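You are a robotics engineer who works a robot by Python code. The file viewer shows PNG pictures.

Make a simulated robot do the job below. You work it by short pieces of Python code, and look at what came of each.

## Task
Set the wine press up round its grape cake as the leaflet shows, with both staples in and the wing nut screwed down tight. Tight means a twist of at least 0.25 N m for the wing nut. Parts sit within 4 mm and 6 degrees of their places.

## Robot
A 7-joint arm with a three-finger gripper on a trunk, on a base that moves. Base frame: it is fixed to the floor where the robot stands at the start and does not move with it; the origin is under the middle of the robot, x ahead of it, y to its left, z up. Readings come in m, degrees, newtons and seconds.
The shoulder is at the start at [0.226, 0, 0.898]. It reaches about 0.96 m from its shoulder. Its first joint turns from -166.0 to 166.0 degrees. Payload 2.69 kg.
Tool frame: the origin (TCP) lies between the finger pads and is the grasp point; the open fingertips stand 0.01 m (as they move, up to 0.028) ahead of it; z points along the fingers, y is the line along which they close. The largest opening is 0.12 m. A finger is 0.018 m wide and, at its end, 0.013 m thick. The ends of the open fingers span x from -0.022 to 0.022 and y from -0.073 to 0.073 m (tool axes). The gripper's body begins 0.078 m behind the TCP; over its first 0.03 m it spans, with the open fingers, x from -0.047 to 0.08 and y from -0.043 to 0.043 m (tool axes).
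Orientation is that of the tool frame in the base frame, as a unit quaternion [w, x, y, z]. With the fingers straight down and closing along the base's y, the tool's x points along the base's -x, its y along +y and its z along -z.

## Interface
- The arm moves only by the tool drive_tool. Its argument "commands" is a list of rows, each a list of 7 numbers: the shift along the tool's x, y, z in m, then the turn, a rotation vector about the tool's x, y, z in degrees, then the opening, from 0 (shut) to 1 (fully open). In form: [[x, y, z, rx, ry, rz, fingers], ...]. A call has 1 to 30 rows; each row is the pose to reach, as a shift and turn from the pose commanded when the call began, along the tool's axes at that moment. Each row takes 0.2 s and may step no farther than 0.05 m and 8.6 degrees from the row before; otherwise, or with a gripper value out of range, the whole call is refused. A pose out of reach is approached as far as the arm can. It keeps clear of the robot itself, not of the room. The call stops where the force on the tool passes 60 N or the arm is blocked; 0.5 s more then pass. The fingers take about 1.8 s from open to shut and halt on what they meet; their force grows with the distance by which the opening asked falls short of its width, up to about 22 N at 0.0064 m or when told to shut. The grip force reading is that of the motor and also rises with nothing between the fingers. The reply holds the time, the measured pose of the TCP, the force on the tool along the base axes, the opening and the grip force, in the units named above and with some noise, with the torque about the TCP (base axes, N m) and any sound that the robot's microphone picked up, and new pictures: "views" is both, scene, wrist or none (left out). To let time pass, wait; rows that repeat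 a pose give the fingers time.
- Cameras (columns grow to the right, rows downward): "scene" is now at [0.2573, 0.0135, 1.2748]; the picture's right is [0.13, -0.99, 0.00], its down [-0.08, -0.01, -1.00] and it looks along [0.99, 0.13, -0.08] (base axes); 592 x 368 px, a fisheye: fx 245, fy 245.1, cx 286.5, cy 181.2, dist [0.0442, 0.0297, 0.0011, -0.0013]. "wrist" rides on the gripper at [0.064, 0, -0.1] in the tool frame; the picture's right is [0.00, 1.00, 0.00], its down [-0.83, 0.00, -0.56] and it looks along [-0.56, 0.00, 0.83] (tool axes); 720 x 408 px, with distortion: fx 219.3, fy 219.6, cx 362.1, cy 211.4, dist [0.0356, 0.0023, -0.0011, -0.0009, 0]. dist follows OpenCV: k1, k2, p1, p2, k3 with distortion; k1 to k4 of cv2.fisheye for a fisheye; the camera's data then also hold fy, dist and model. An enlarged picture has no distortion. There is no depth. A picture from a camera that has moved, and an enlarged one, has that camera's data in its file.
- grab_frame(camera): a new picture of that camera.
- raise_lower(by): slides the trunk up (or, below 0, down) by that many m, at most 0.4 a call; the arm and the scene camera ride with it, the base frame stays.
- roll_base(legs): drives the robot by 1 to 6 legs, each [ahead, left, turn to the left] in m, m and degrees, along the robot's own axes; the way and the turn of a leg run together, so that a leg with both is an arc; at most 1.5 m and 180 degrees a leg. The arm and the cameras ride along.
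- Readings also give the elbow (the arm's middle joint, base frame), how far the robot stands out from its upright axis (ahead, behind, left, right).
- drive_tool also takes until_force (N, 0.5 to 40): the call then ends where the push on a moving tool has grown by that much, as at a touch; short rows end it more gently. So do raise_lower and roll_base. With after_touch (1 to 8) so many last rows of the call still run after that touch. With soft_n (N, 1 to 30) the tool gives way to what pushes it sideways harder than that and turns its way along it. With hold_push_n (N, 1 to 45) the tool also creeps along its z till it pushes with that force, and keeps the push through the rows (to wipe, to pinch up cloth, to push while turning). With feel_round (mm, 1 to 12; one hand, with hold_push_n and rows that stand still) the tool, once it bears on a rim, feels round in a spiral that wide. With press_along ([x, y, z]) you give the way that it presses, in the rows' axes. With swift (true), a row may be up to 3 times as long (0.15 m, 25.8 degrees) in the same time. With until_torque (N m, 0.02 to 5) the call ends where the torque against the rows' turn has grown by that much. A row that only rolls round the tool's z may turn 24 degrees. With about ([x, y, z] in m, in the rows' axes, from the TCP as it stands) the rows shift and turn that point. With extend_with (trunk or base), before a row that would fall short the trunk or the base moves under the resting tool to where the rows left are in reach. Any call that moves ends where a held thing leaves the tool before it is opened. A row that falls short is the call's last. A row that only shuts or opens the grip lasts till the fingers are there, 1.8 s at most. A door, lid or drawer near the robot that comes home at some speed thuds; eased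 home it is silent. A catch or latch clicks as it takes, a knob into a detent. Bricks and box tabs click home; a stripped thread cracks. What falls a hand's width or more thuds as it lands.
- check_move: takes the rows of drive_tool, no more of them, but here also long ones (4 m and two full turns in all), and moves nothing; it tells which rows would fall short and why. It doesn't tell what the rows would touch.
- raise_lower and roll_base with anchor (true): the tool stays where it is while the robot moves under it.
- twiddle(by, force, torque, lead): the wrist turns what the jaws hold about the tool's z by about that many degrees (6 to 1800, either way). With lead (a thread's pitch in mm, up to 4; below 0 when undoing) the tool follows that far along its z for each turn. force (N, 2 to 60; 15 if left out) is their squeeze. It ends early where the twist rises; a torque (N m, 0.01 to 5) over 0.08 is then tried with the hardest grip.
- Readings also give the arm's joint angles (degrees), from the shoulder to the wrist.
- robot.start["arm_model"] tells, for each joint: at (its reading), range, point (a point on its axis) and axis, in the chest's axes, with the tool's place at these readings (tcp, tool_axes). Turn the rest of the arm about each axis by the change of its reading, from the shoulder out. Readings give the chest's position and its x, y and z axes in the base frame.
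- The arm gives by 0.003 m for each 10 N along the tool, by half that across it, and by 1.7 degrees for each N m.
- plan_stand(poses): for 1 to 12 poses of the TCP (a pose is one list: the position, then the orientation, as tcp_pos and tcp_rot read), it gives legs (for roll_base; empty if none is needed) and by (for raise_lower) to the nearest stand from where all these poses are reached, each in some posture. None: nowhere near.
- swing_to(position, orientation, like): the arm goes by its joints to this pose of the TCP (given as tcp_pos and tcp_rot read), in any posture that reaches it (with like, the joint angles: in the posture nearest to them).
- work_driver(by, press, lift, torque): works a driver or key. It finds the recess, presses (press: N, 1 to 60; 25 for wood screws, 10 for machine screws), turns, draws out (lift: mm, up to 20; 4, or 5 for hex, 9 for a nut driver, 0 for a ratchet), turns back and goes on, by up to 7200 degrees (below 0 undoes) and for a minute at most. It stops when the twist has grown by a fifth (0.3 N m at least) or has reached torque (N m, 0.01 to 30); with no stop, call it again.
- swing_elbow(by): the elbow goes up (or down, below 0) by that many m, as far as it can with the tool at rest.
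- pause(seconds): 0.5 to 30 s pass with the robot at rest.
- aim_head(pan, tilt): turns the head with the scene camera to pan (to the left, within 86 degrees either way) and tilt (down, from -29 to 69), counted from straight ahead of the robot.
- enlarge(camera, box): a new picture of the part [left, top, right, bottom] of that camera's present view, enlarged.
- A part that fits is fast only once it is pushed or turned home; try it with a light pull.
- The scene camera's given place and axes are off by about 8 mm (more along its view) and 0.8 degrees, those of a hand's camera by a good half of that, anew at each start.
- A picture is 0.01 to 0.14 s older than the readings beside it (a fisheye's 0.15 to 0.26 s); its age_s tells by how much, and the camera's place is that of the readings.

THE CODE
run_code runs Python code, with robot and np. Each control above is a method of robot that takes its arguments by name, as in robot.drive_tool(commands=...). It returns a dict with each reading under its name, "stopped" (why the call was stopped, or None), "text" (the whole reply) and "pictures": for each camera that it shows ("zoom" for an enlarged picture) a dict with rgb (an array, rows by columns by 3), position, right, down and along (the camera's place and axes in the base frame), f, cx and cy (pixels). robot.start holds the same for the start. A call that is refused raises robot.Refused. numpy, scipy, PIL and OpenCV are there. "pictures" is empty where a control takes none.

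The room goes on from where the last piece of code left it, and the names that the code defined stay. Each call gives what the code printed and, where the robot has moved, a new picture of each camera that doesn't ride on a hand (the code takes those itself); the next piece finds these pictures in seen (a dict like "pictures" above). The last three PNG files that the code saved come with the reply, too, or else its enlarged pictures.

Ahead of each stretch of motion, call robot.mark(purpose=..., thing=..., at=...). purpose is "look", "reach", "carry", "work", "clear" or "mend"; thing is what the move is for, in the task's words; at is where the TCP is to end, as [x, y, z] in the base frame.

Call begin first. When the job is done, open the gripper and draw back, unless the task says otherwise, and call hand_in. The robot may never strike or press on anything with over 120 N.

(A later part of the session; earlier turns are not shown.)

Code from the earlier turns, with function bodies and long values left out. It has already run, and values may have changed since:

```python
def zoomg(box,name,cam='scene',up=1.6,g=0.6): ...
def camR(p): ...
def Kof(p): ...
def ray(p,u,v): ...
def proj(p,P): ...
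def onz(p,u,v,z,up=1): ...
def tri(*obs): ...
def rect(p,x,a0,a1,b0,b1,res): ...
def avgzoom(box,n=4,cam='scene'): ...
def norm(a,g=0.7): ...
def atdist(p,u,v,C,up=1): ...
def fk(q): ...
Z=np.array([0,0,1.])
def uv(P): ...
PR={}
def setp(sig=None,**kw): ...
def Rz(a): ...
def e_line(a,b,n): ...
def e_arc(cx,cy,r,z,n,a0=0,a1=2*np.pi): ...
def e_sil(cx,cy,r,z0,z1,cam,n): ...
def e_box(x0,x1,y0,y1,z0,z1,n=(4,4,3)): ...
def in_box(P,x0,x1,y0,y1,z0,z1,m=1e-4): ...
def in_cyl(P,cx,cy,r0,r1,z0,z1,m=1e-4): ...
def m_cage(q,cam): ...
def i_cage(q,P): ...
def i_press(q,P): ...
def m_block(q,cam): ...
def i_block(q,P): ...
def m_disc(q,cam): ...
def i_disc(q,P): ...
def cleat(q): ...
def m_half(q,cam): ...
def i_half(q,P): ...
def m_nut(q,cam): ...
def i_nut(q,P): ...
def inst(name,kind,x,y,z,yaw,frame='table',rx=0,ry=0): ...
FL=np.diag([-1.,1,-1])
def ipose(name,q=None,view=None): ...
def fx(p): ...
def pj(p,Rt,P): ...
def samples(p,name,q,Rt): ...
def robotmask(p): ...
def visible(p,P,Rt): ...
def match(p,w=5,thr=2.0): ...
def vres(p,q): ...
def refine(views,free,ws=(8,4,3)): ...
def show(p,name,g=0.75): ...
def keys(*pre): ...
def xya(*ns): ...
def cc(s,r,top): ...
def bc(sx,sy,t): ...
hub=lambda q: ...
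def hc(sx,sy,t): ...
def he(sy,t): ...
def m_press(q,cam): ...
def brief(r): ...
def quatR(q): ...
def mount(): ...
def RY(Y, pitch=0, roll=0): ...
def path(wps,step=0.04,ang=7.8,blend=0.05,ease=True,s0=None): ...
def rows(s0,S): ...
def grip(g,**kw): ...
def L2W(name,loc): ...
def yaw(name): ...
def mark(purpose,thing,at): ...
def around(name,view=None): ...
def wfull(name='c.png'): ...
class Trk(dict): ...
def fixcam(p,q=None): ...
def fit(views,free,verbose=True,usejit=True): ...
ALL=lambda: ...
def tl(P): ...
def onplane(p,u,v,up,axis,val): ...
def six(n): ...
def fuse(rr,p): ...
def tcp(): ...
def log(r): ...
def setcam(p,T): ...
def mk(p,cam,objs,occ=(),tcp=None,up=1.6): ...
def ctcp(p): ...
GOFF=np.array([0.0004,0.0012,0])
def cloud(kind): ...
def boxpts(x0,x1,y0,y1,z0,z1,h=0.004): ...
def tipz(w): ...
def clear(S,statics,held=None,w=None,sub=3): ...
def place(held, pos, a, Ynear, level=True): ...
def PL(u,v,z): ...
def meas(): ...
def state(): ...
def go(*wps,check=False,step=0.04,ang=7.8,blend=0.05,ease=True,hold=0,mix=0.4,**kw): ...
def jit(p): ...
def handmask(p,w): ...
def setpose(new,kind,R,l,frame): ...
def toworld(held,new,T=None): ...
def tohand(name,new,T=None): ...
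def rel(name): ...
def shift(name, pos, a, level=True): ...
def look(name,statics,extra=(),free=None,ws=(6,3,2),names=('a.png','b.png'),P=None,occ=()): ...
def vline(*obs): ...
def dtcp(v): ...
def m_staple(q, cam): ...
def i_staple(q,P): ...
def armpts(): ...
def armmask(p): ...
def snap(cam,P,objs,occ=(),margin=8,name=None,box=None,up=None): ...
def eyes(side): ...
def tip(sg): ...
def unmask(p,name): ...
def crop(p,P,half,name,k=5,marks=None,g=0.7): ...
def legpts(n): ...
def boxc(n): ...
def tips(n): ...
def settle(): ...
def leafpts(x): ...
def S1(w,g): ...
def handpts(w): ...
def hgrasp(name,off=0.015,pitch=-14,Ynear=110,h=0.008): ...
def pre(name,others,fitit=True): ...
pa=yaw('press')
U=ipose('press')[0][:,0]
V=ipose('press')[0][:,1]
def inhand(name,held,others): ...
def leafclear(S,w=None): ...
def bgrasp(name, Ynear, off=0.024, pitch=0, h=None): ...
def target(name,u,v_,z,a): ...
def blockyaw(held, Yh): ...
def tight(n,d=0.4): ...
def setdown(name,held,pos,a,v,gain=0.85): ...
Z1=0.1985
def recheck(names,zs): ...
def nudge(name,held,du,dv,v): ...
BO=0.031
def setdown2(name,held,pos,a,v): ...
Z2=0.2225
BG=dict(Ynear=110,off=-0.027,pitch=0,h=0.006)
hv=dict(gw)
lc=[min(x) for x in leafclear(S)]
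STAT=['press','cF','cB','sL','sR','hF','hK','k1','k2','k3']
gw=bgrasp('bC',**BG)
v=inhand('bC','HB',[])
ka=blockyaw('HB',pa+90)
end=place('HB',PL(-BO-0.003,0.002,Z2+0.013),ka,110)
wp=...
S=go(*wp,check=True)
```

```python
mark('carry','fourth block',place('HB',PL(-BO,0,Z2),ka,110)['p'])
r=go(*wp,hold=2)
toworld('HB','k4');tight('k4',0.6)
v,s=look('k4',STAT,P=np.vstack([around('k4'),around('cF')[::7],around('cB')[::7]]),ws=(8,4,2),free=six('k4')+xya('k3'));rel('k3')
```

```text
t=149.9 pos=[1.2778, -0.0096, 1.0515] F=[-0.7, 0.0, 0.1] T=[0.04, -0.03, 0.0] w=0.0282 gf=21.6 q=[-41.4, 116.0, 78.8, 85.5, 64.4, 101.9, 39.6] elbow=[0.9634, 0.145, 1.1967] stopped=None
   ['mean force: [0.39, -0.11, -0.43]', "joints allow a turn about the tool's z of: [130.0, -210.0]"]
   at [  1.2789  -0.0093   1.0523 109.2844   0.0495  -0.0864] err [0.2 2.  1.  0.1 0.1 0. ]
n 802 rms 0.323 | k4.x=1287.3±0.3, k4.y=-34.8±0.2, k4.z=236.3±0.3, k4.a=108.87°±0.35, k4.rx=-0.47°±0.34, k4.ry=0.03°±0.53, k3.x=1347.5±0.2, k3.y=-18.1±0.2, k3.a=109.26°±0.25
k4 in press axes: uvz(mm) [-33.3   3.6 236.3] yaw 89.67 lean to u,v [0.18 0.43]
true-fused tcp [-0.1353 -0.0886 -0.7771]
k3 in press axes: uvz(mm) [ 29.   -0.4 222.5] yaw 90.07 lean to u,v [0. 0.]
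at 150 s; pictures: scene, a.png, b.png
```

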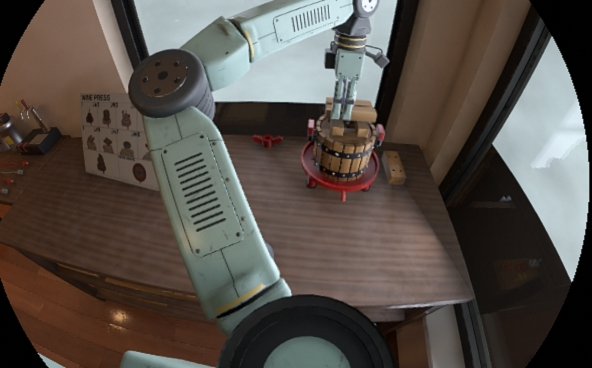

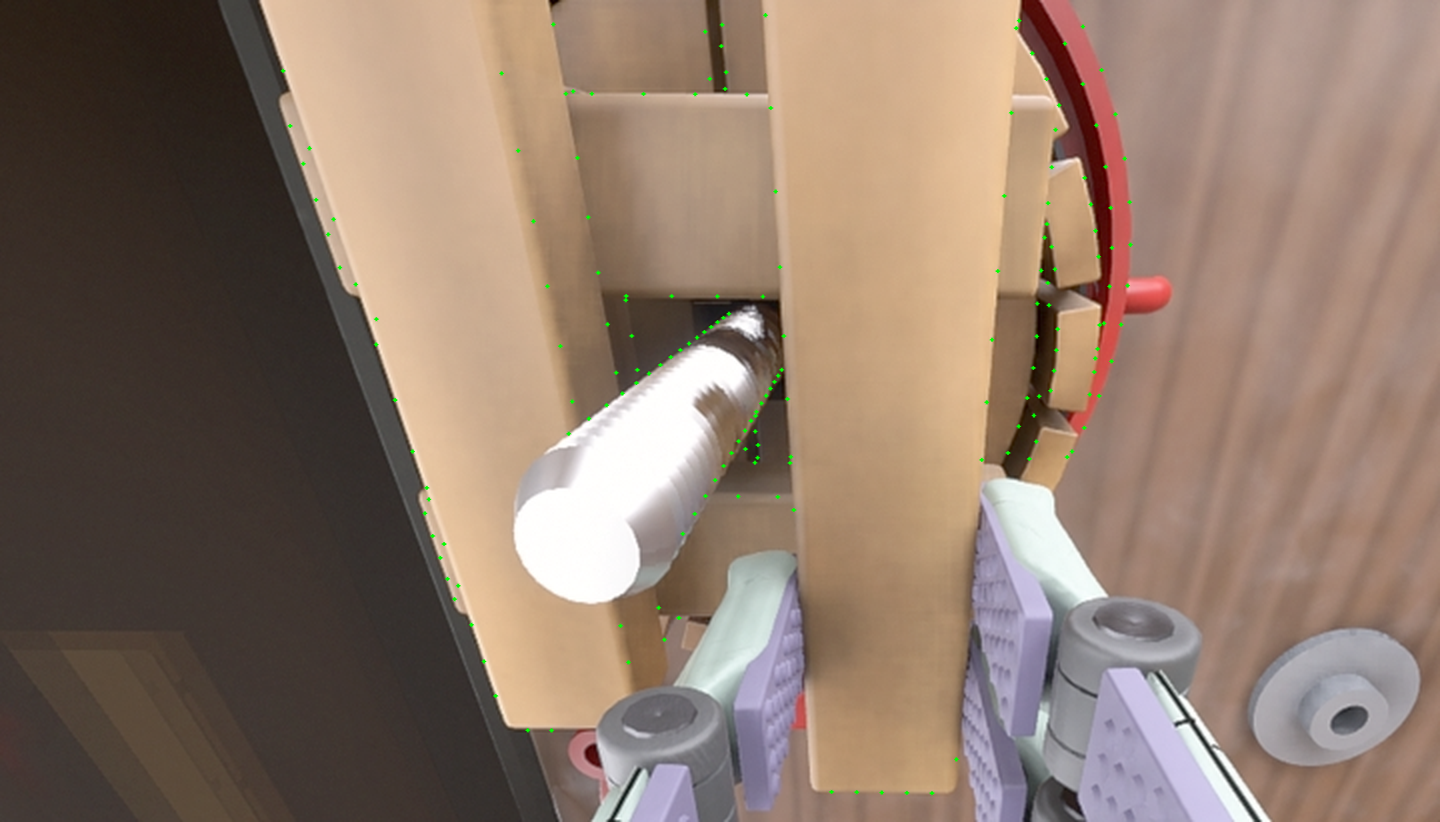

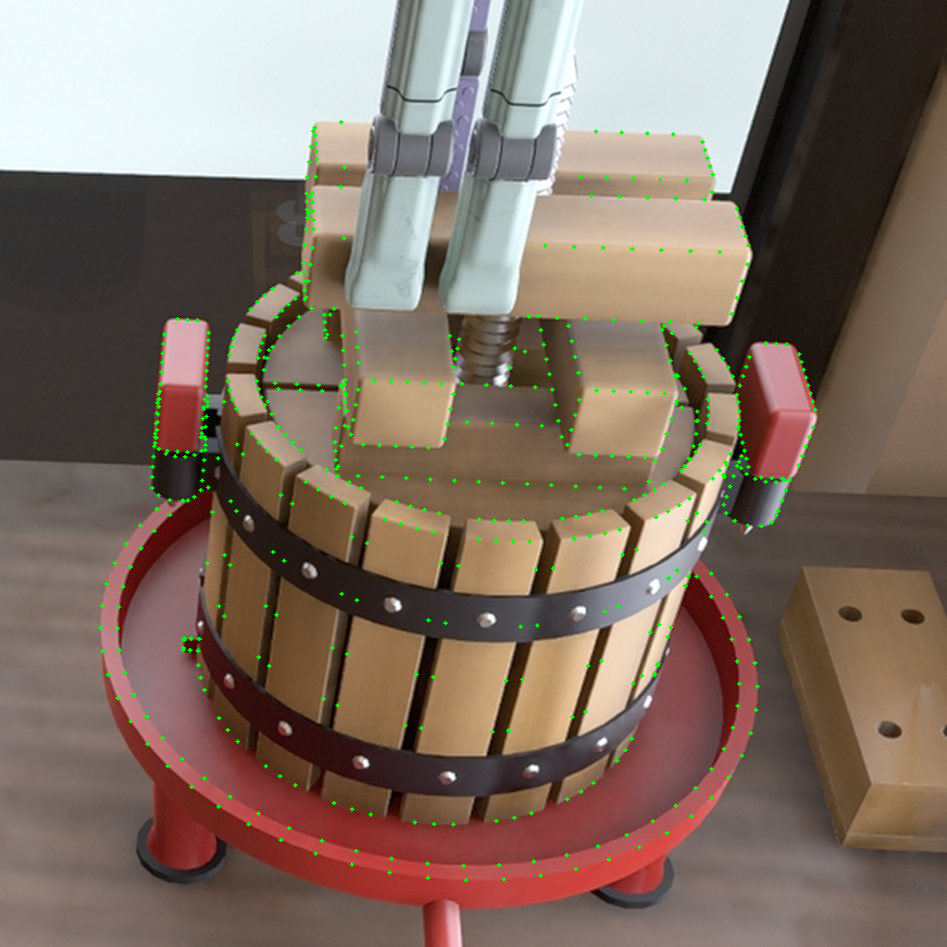

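```python
v,s=setdown2('k4','HB',PL(-BO,0,Z2),ka,v)
```

```text
t=150.9 pos=[1.2795, -0.0131, 1.0418] F=[-0.4, -0.1, -0.7] T=[0.02, 0.03, 0.01] w=0.0282 gf=21.6 q=[-41.1, 115.3, 79.4, 86.4, 64.9, 101.0, 38.9] elbow=[0.9635, 0.1459, 1.1925] stopped=None
   ['mean force: [-0.31, 0.34, -0.82]', "joints allow a turn about the tool's z of: [130.0, -210.0]"]
   at [  1.2808  -0.0129   1.0426 109.2465   0.0819  -0.1309] err [-1.1  0.3  0.7 -0.3  0.1 -0. ]
n 771 rms 0.315 | k4.x=1288.7±0.3, k4.y=-38.0±0.2, k4.z=227.1±0.2, k4.a=108.80°±0.34, k4.rx=-0.50°±0.28, k4.ry=-0.12°±0.37
k4 in press axes: uvz(mm) [-33.    0.1 227.1] yaw 89.6 lean to u,v [0.05 0.51]
true-fused tcp [-0.7515  0.1717 -0.2489]
t=152.4 pos=[1.2827, -0.0122, 1.0361] F=[0.8, 0.4, 0.1] T=[0.05, 0.0, -0.01] w=0.0282 gf=22.2 q=[-40.9, 115.0, 79.8, 86.3, 65.3, 100.7, 39.1] elbow=[0.9642, 0.1446, 1.1915] stopped=stopped in row 5: the force on the tool changed by as much as was asked; the commanded pose now lies on the row's line, as far along as the tool got
   ["joints allow a turn about the tool's z of: [130.0, -210.0]", "stopped in row 5: the force on the tool changed by as much as was asked; the commanded pose now lies on the row's line, as far along as the tool got"]
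   at [  1.2834  -0.0119   1.0381 109.2109   0.0164  -0.1254] err [ 0.5  0.7  2.5 -0.2  0.  -0. ]
n 758 rms 0.322 | k4.x=1291.4±0.3, k4.y=-37.0±0.2, k4.z=222.4±0.3, k4.a=108.73°±0.35, k4.rx=-0.56°±0.28, k4.ry=-0.17°±0.37
k4 in press axes: uvz(mm) [-30.1   0.2 222.4] yaw 89.53 lean to u,v [0.02 0.58]
true-fused tcp [-0.6344  0.2384 -0.5055]
at 152 s; pictures: scene, a.png, b.png
```

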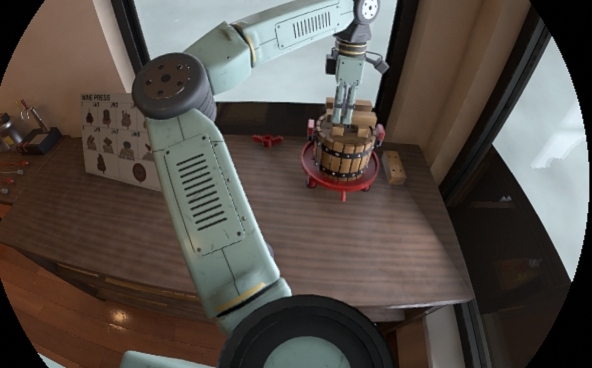

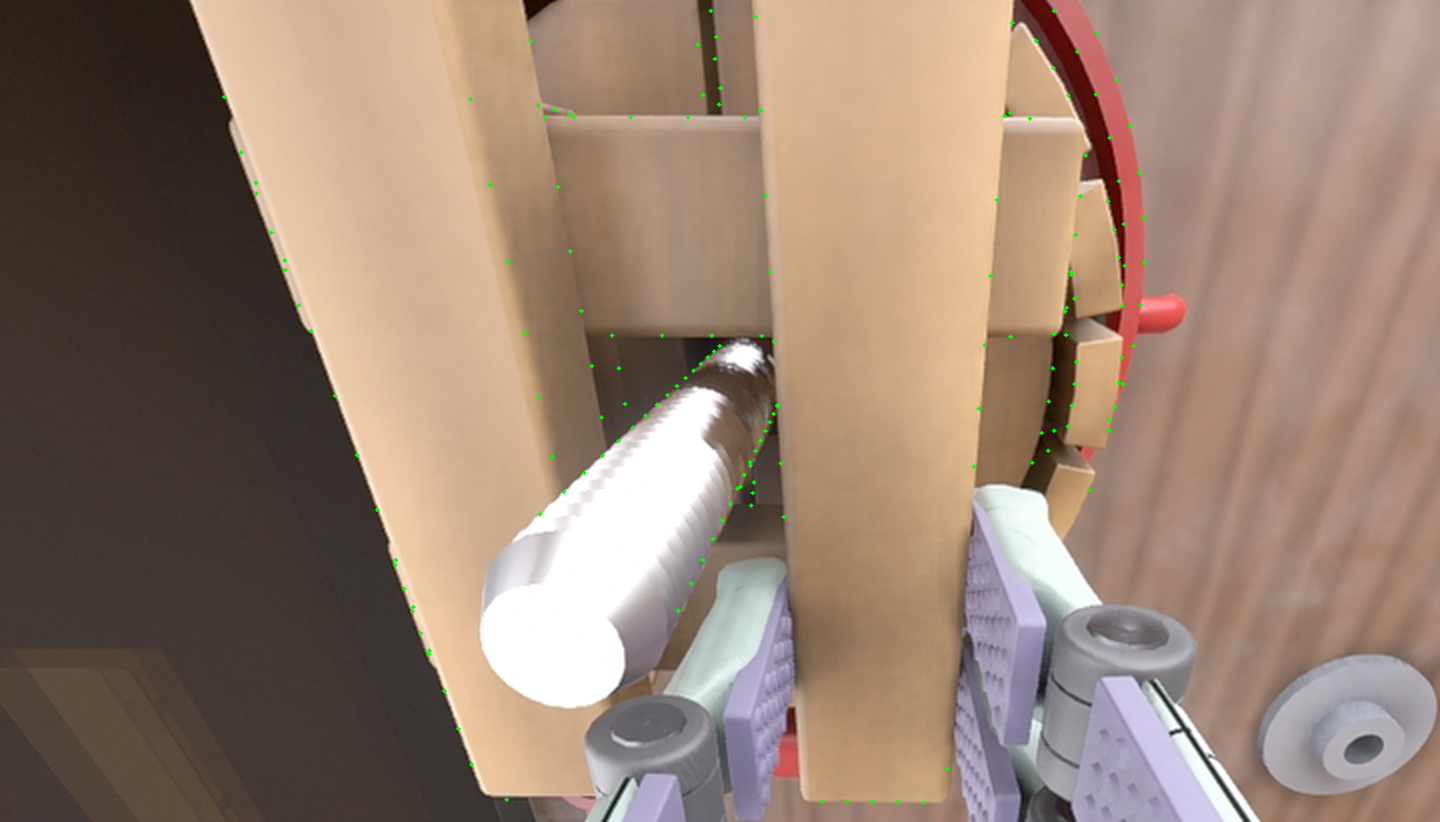

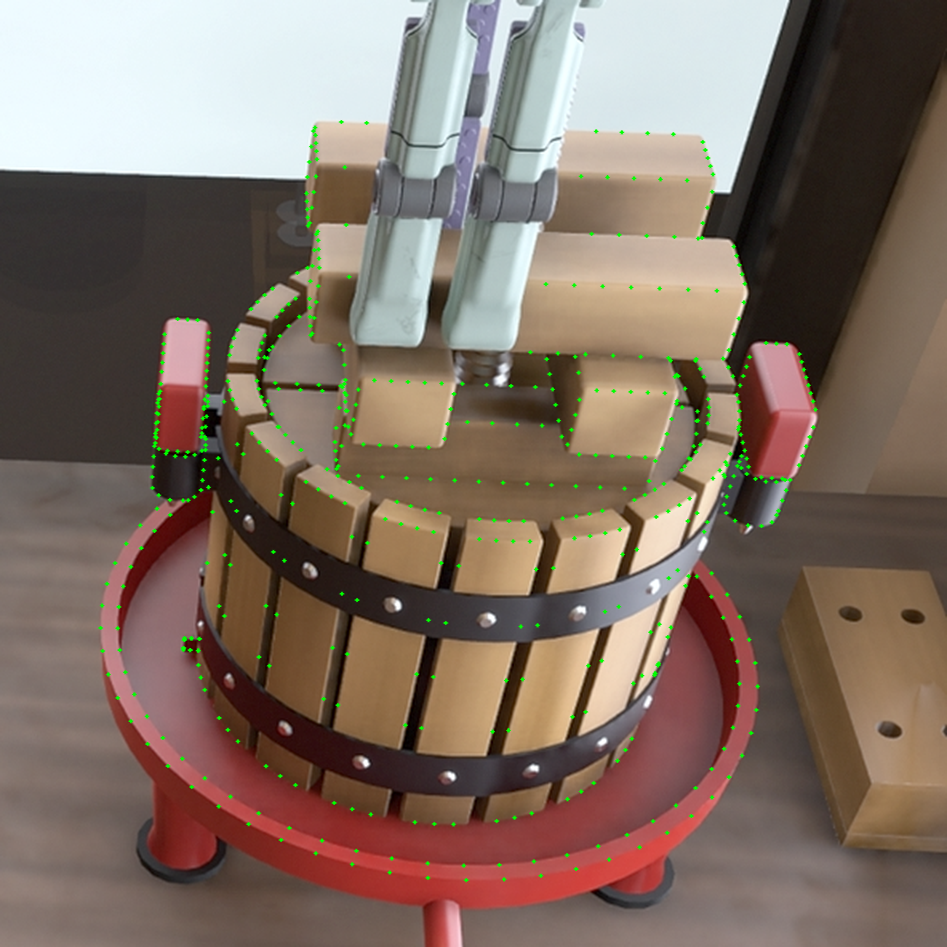

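```python
mark('clear','fourth block',state()[:3]+Z*0.03)
r=grip(0.31)
Yd=115
G=L2W('disc',[0,0,0.0105+0.0277])-RY(Yd)@GOFF
wp=[dict(d=Z*0.032+V*0.006,b=0.012),dict(d=V*0.04-U*0.055+Z*0.002,b=0.03),dict(p=G-V*0.01+U*0.035+Z*0.12,Y=Yd,pitch=0,roll=0,g=0.5,b=0.07),dict(p=G+Z*0.028)]
S=go(*wp,dict(p=G-Z*0.002),check=True);S=go(*wp,check=True);clear(S,['press','k4','k2','cF','disc'],sub=2)
```

```text
t=153.2 pos=[1.2827, -0.0122, 1.0361] F=[0.6, 0.9, -0.2] T=[0.01, -0.03, -0.01] w=0.0373 gf=0.0 q=[-40.9, 115.0, 79.8, 86.3, 65.3, 100.7, 39.1] elbow=[0.9642, 0.1446, 1.1915] stopped=None
   ['mean force: [0.28, 0.26, 0.23]', "joints allow a turn about the tool's z of: [130.0, -210.0]"]
14 every row is in reach
13 every row is in reach
press hand [7, 10, 36, 50, 50, 50, 50, 50, 50, 50, 50, 50, 50, 50]
k4 hand [4, 6, 16, 19, 45, 50, 50, 50, 50, 50, 50, 50, 50, 50]
k2 hand [8, 27, 40, 42, 49, 50, 50, 50, 50, 50, 50, 50, 50, 50]
cF hand [46, 50, 50, 50, 50, 50, 50, 50, 50, 50, 50, 50, 50, 50]
disc hand [50, 50, 50, 50, 50, 50, 50, 50, 50, 50, 50, 39, 23, 19]
at 153 s; pictures: scene
```

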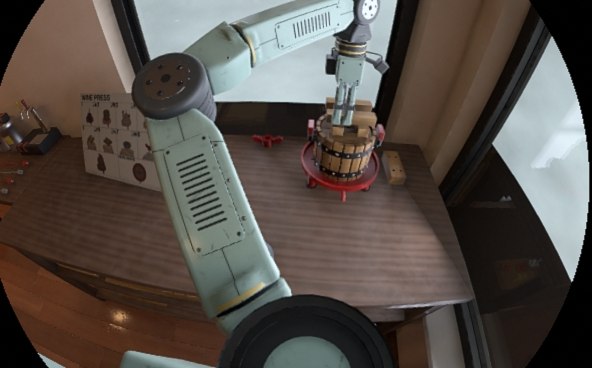

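```python
mark('reach','pressure plate',G)
r=go(*wp,hold=1);print(r['chest position'])
v=pre('disc',[])
STAT=['press','cF','cB','sL','sR','hF','hK','k1','k2','k3','k4']
s=recheck(['k1','k2','k3','k4'],[Z1,Z1,Z2,Z2])
```

```text
t=156.2 pos=[0.9702, 0.0753, 0.849] F=[-0.1, 0.5, -0.4] T=[0.01, -0.02, 0.01] w=0.0579 gf=0.2 q=[-99.1, 94.8, 80.5, 145.6, 79.5, 91.2, 36.3] elbow=[0.6353, 0.2176, 1.0689] stopped=None
   ["joints allow a turn about the tool's z of: [130.0, -170.0]"]
   at [  0.971    0.076    0.8497 115.0237   0.1042  -0.148 ] err [-0.  -1.4  1.6  0.   0.1 -0.1]
[0.6775, -0.1468, 1.0343]
n 106 rms 0.209 | 
true-fused tcp [ 0.1785  0.7085 -0.119 ] [ 0.0101 -0.0051 -0.0045]
n 645 rms 0.308 | k1.x=1330.9±0.6, k1.y=-54.9±0.7, k1.a=20.76°±0.86, k2.x=1309.2±0.5, k2.y=3.7±0.7, k2.a=-159.94°±0.89, k3.x=1347.2±0.4, k3.y=-18.2±0.2, k3.a=108.98°±0.50, k4.x=1290.9±0.3, k4.y=-36.8±0.2, k4.a=108.91°±0.43
k1 in press axes: uvz(mm) [  1.3 -29.7 198.5] yaw 1.56 lean to u,v [0. 0.]
k2 in press axes: uvz(mm) [  0.   32.7 198.5] yaw -179.14 lean to u,v [0. 0.]
k3 in press axes: uvz(mm) [ 28.7  -0.4 222.5] yaw 89.78 lean to u,v [0. 0.]
k4 in press axes: uvz(mm) [-30.6   0.5 222.5] yaw 89.71 lean to u,v [0. 0.]
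at 156 s; pictures: scene, a.png, b.png
```

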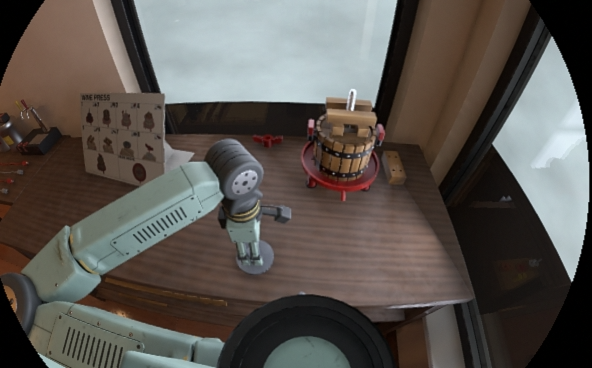

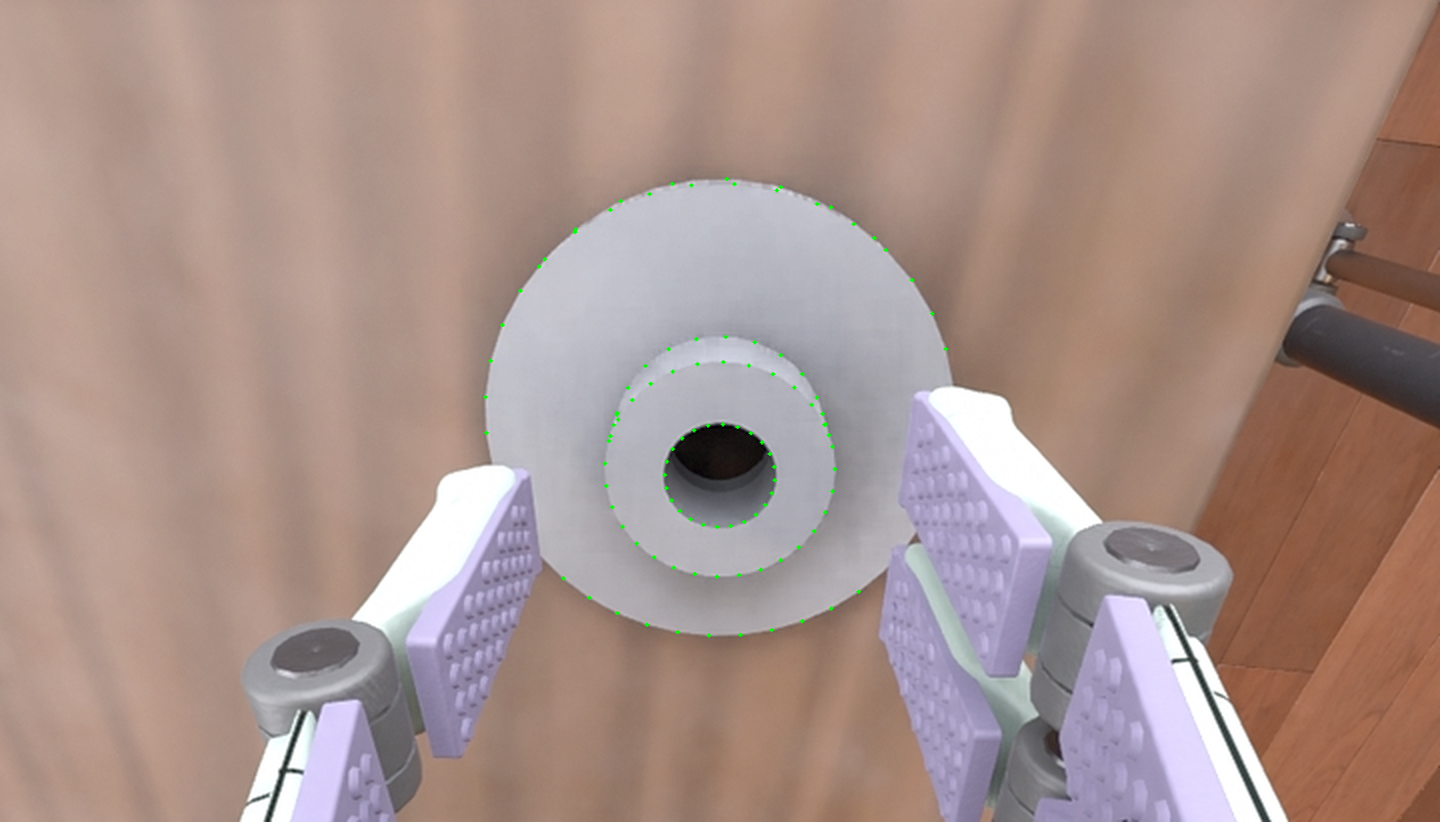

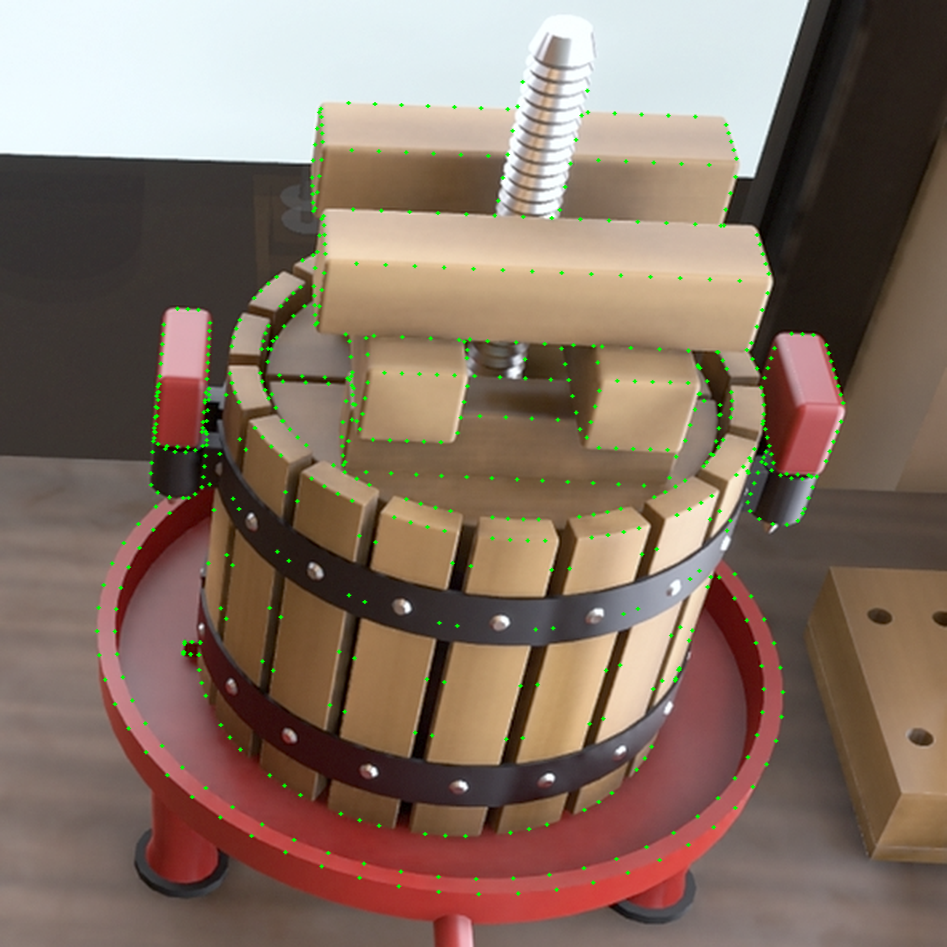

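```python
setp(**{'k1.x':1.3300,'k1.y':-0.0557,'k1.a':np.radians(19.55),'k2.x':1.3094,'k2.y':0.0032,'k2.a':np.radians(-160.87)})
r=go(dict(p=G-dtcp(v)*0.7,Y=Yd,pitch=0,roll=0,g=0.46),step=0.013)
r=grip(0)
v=inhand('disc','HD',[])
def hplace(held,pos,Y):
    Rl,tl_=ipose(held,PR,{'tcp':(FL,np.zeros(3))});a=Y+np.degrees(np.arctan2(Rl[1,0],Rl[0,0]));return place(held,pos,a,Y)
end=hplace('HD',PL(0,0,0.300),Yd)
wp=[dict(d=Z*0.09+U*0.01,b=0.04),dict(hplace('HD',PL(-0.13,0.075,0.315),Yd),b=0.07),dict(hplace('HD',PL(-0.008,0.005,0.316),Yd),b=0.012),end]
S=go(*wp,check=True);clear(S,['press','k4','k2','cF'],'HD',0.042,sub=2)
```

```text
t=157.3 pos=[0.9712, 0.0766, 0.8191] F=[-0.2, -0.3, -0.1] T=[0.01, 0.01, -0.01] w=0.0549 gf=0.1 q=[-98.9, 93.2, 86.4, 146.1, 85.2, 89.3, 35.9] elbow=[0.6388, 0.2206, 1.0576] stopped=None
   ["joints allow a turn about the tool's z of: [130.0, -210.0]"]
   at [  0.9712   0.0767   0.8196 115.1115   0.0935  -0.0467] err [ 0.3 -0.2 -0.5  0.1  0.1 -0. ]
t=158.5 pos=[0.9711, 0.0764, 0.8192] F=[-0.3, 0.6, 0.6] T=[-0.09, 0.11, 0.0] w=0.0407 gf=21.5 q=[-98.9, 93.2, 86.3, 146.2, 85.2, 89.3, 36.0] elbow=[0.6388, 0.2206, 1.0576] stopped=None
   ['mean force: [-0.02, -0.18, -0.13]', "joints allow a turn about the tool's z of: [130.0, -210.0]"]
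n 81 rms 0.175 | 
[-0.1674  0.2088 -0.146 ]
tip centre in part axes [ 0.0348 -0.7727 10.6859]
16 every row is in reach
press hand [50, 50, 50, 50, 50, 50, 50, 50, 50, 50, 50, 50, 50, 36, 32, 26, 22]
press held [50, 50, 50, 50, 50, 50, 50, 50, 50, 50, 50, 50, 40, 25, 22, 14, 9]
at 159 s; pictures: scene, a.png
```

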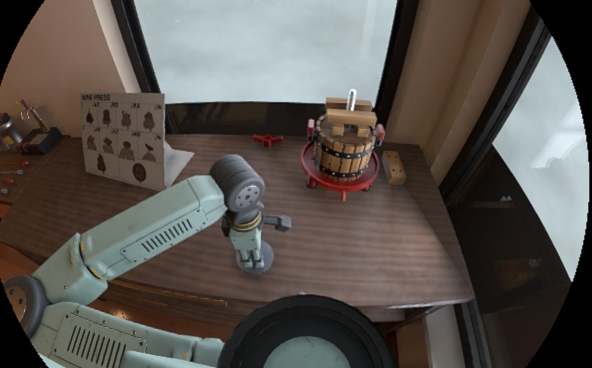

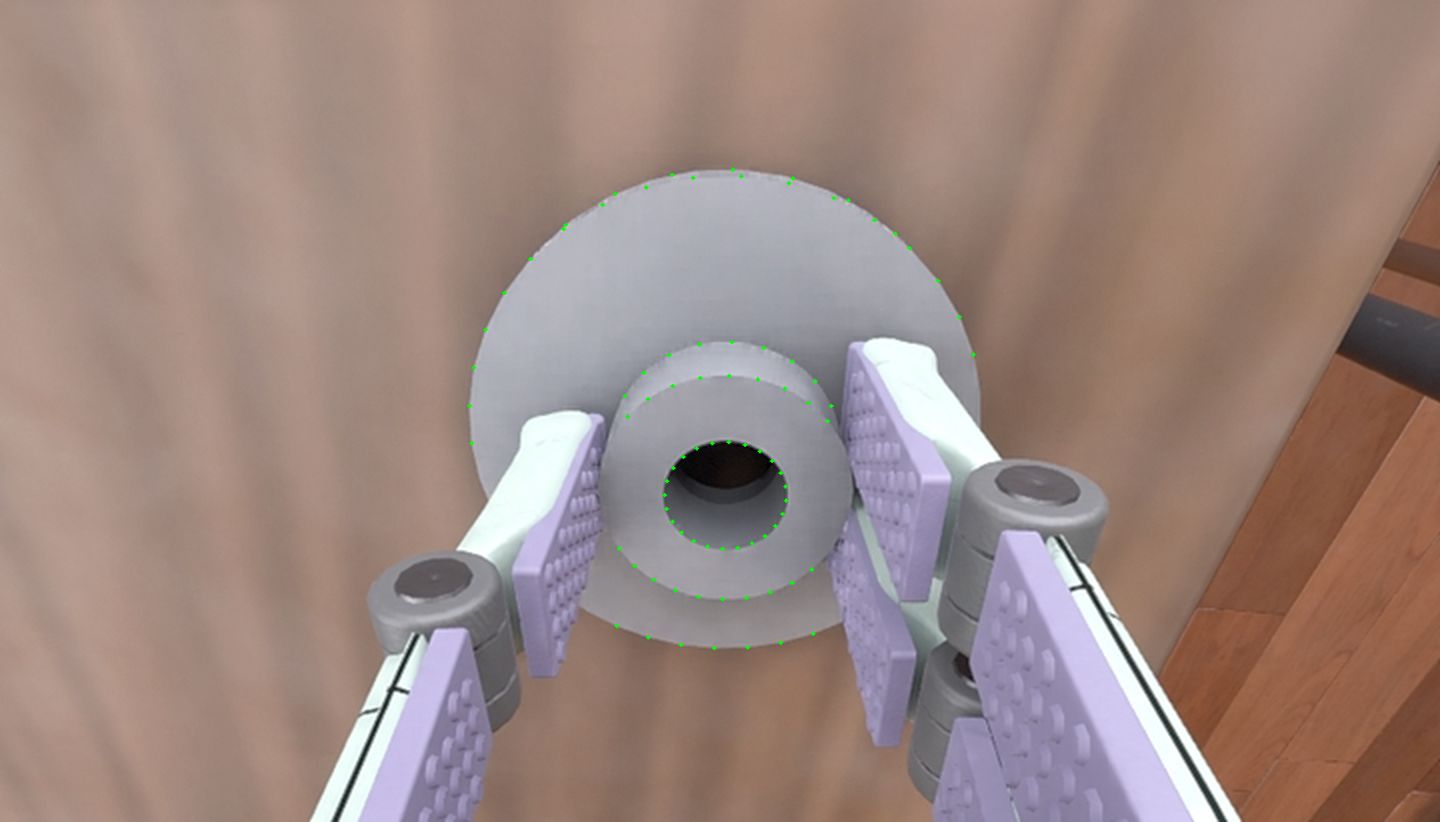

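```python
Z3=Z2+0.024
mark('carry','pressure plate',hplace('HD',PL(0,0,Z3),Yd)['p'])
r=go(*wp,hold=2,step=0.035)
toworld('HD','dp');tight('dp',1.0)
v,s=look('dp',STAT,P=np.vstack([around('dp'),around('cF')[::7],around('cB')[::7]]),ws=(8,4,2),free=['dp.x','dp.y','dp.z','dp.rx','dp.ry'])
```

```text
t=162.7 pos=[1.3239, -0.0257, 1.1198] F=[-0.1, 0.5, -4.6] T=[-0.03, 0.02, 0.01] w=0.0407 gf=21.9 q=[-29.0, 119.9, 80.2, 65.7, 65.3, 109.7, 39.7] elbow=[1.0082, 0.0852, 1.2198] stopped=None
   ['mean force: [0.09, 0.04, -5.46]', "joints allow a turn about the tool's z of: [130.0, -210.0]"]
   at [  1.3226  -0.0258   1.1196 114.976    0.0688  -0.1225] err [ 1.8  1.4 -0.1 -0.  -0.  -0. ]
n 1078 rms 0.329 | dp.x=1321.7±0.2, dp.y=-25.4±0.2, dp.z=299.8±0.2, dp.rx=-0.06°±0.27, dp.ry=0.07°±0.30
dp in press axes: uvz(mm) [  2.3   1.2 299.8] yaw -19.2 lean to u,v [0.08 0.03]
true-fused tcp [-0.064   0.4902  0.1954]
at 163 s; pictures: scene, a.png, b.png
```

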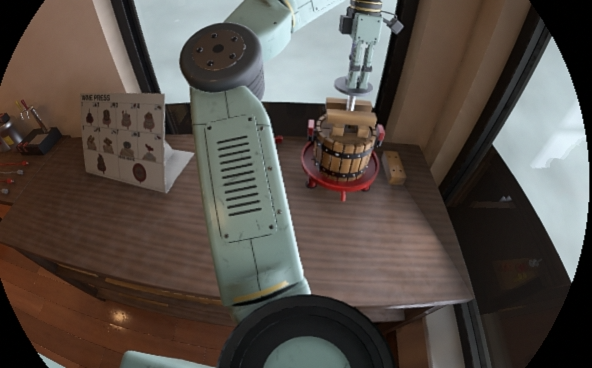

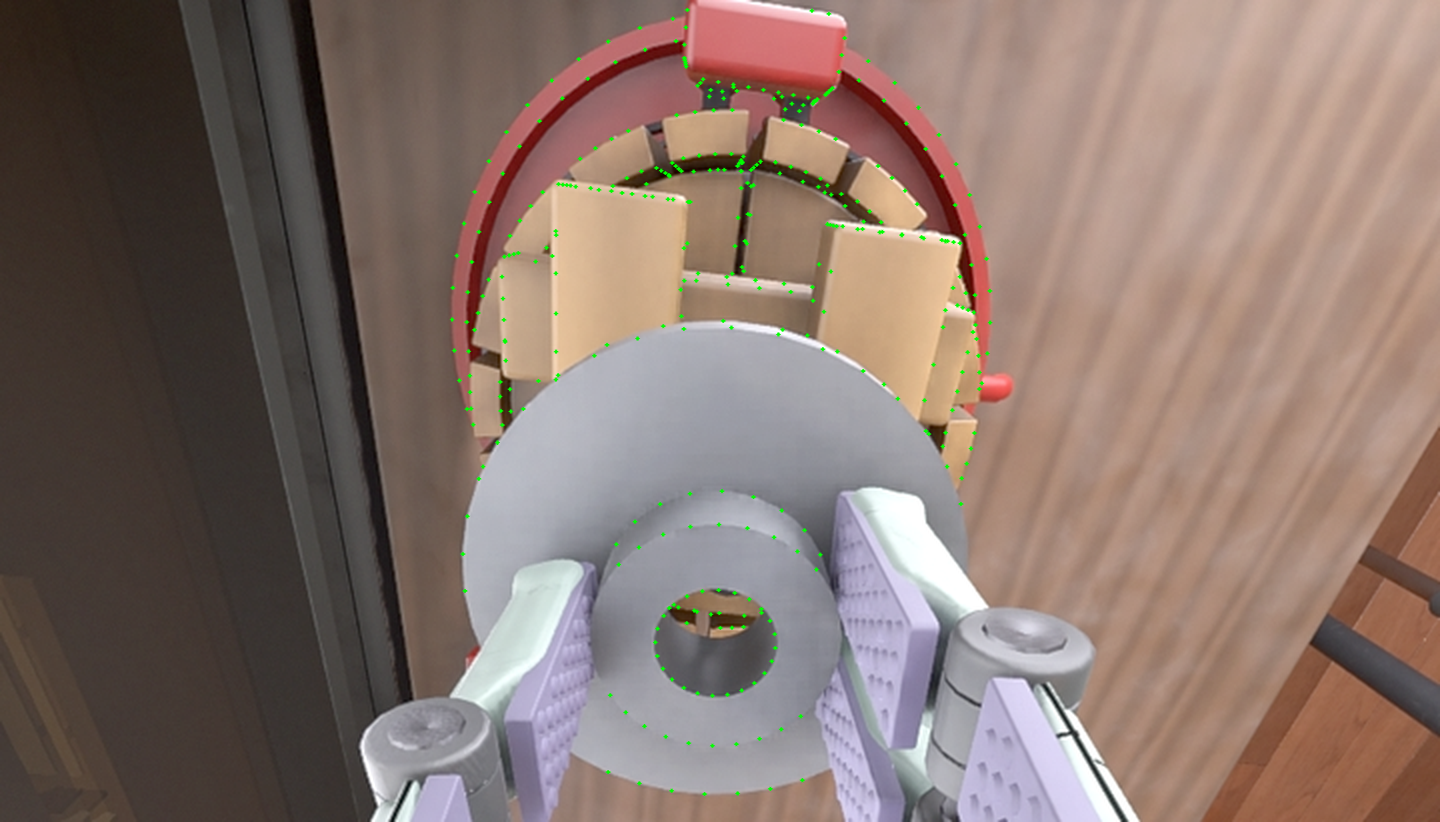

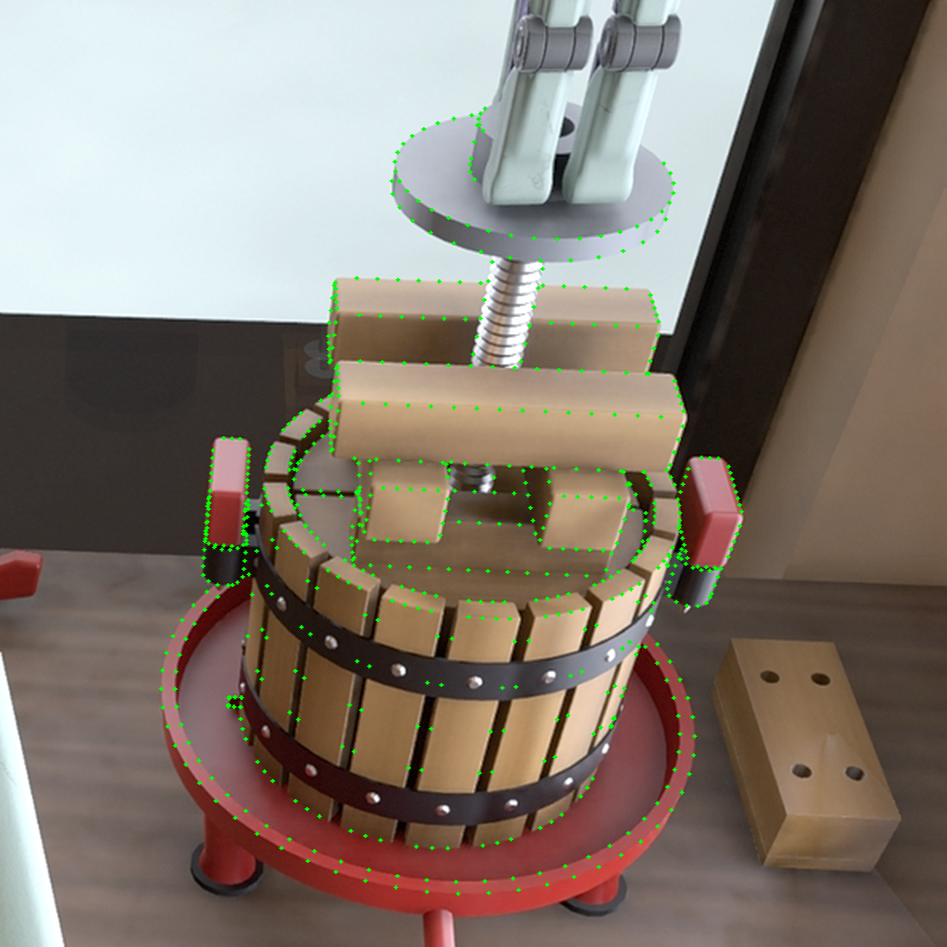

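```python
DF=['dp.x','dp.y','dp.z','dp.rx','dp.ry'];Pd=lambda n:np.vstack([around(n),around('cF')[::7],around('cB')[::7]])
tohand('dp','HD',ctcp(v))
r=go(dict(d=-U*0.002-V*0.001-Z*0.005,b=0.002),dict(d=-Z*0.007),step=0.004,ease=False,hold=2,until_force=4)
toworld('HD','dp');tight('dp');v,s=look('dp',STAT,P=Pd('dp'),free=DF,names=None);show(v,'a.png')
```

```text
t=164.1 pos=[1.3201, -0.0281, 1.1073] F=[0.0, -0.5, -4.9] T=[-0.01, 0.03, -0.02] w=0.0407 gf=21.2 q=[-30.2, 119.0, 80.1, 68.7, 65.2, 108.3, 38.2] elbow=[1.0012, 0.0957, 1.2146] stopped=None
   ['mean force: [-0.08, -0.13, -5.03]', "joints allow a turn about the tool's z of: [130.0, -210.0]"]
   at [  1.3197  -0.0282   1.1067 115.0242   0.1213  -0.0808] err [-0.3  0.  -1.   0.   0.   0. ]
n 1061 rms 0.333 | dp.x=1318.9±0.2, dp.y=-28.2±0.2, dp.z=287.4±0.2, dp.rx=-0.07°±0.22, dp.ry=0.09°±0.25
dp in press axes: uvz(mm) [ -1.3  -0.5 287.4] yaw -19.16 lean to u,v [0.1  0.04]
true-fused tcp [0.1498 0.1359 0.6068]
at 164 s; pictures: scene, a.png
```

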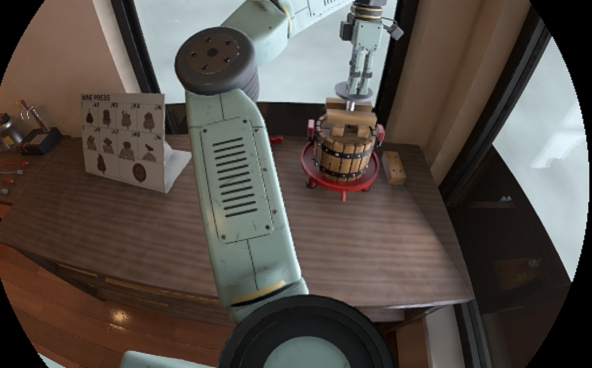

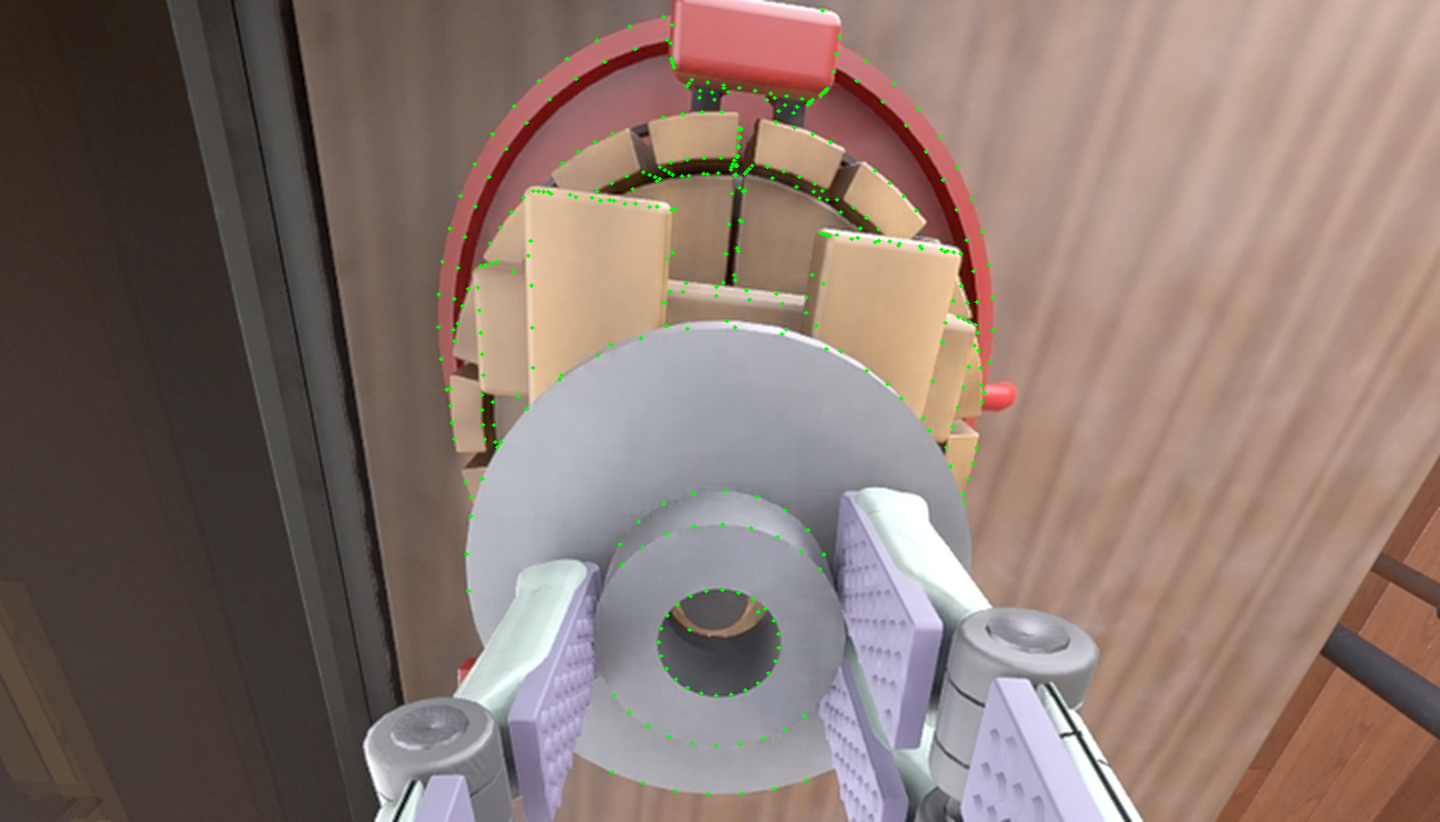

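```python
tohand('dp','HD',ctcp(v))
r=go(dict(d=U*0.0005+V*0.0002-Z*0.004,b=0.002),dict(d=-Z*0.040),step=0.004,hold=2,until_force=7)
toworld('HD','dp');tight('dp');v,s=look('dp',STAT,P=Pd('dp'),free=DF)
```

```text
t=167.5 pos=[1.3194, -0.0283, 1.0649] F=[1.4, 0.5, -2.1] T=[0.03, -0.03, -0.01] w=0.0407 gf=21.6 q=[-32.3, 116.0, 81.1, 74.7, 66.5, 104.3, 35.9] elbow=[1.0052, 0.1143, 1.1984] stopped=stopped in row 14: the force on the tool changed by as much as was asked; the commanded pose now lies on the row's line, as far along as the tool got
   ["joints allow a turn about the tool's z of: [140.0, -210.0]", "stopped in row 14: the force on the tool changed by as much as was asked; the commanded pose now lies on the row's line, as far along as the tool got"]
   at [  1.3197  -0.0286   1.0653 114.9722   0.0905  -0.1197] err [-0.6 -0.8  2.  -0.  -0.  -0. ]
n 1027 rms 0.331 | dp.x=1318.9±0.2, dp.y=-28.6±0.1, dp.z=246.2±0.2, dp.rx=0.01°±0.24, dp.ry=0.10°±0.26
dp in press axes: uvz(mm) [ -1.5  -0.9 246.2] yaw -19.2 lean to u,v [ 0.09 -0.04]
true-fused tcp [0.1187 0.1859 0.8667]
at 167 s; pictures: scene, a.png, b.png
```

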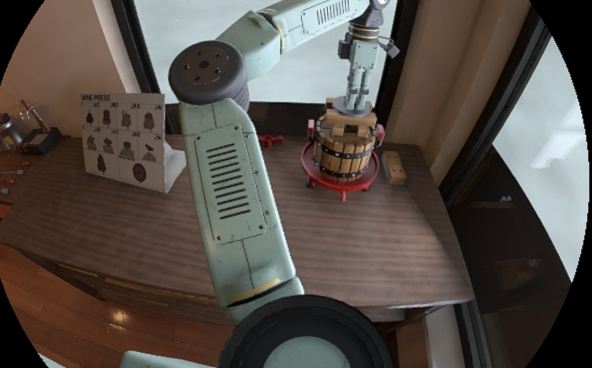

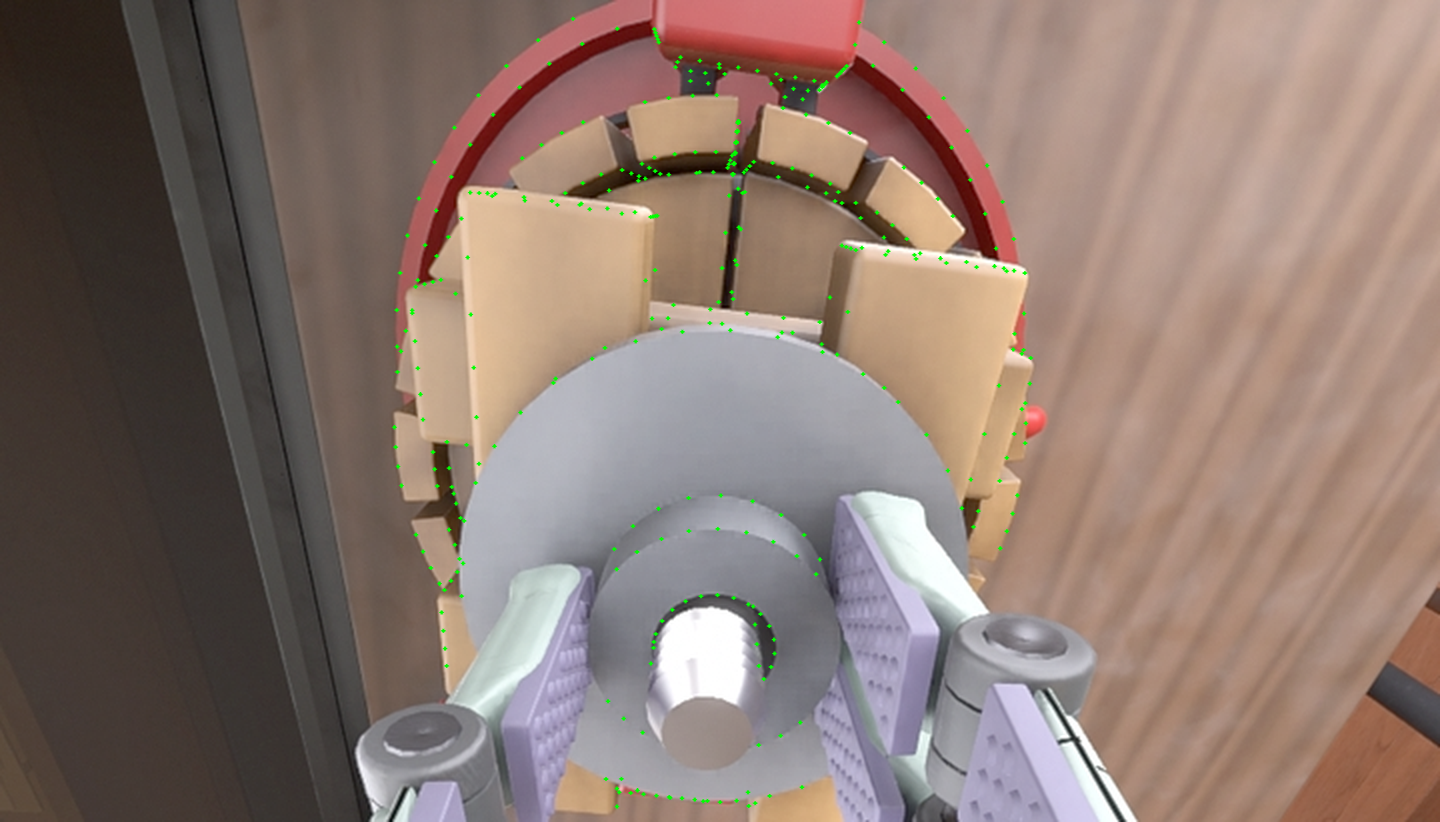

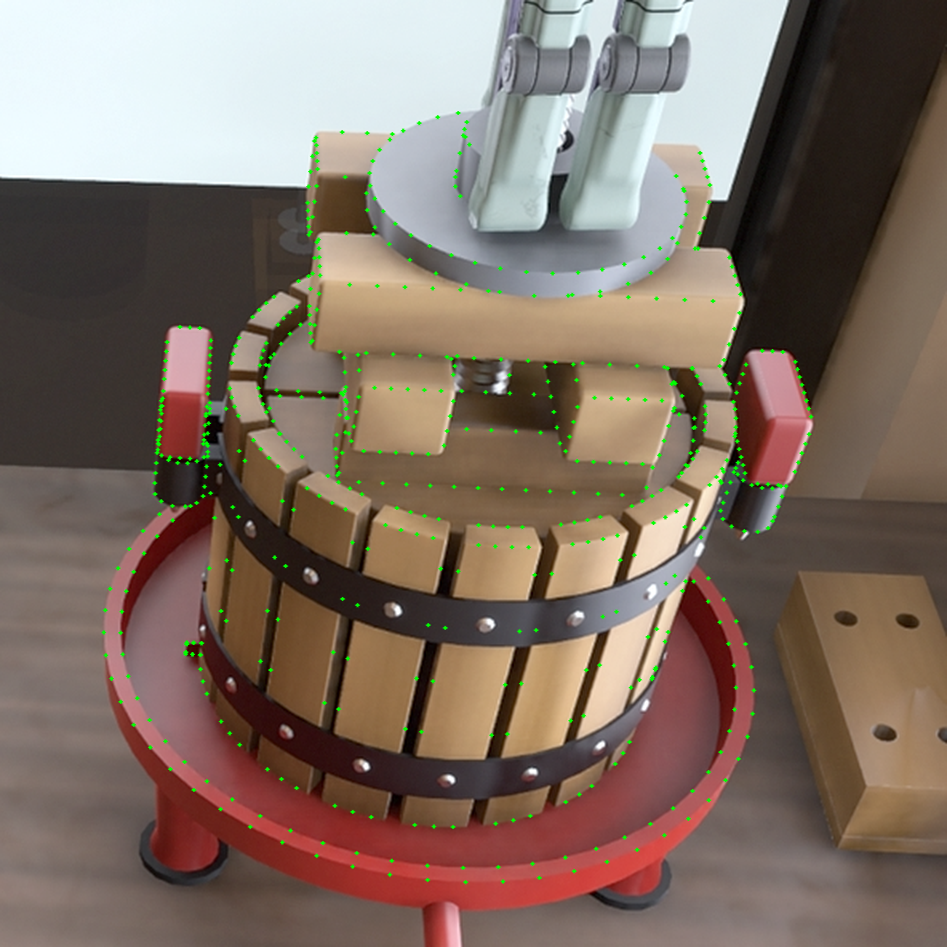

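```python
import inspect
print(state())
```

```text
[  1.3197  -0.0286   1.0653 114.9722   0.0905  -0.1197   0.    ]
at 167 s; pictures: none, as the robot has not moved
```

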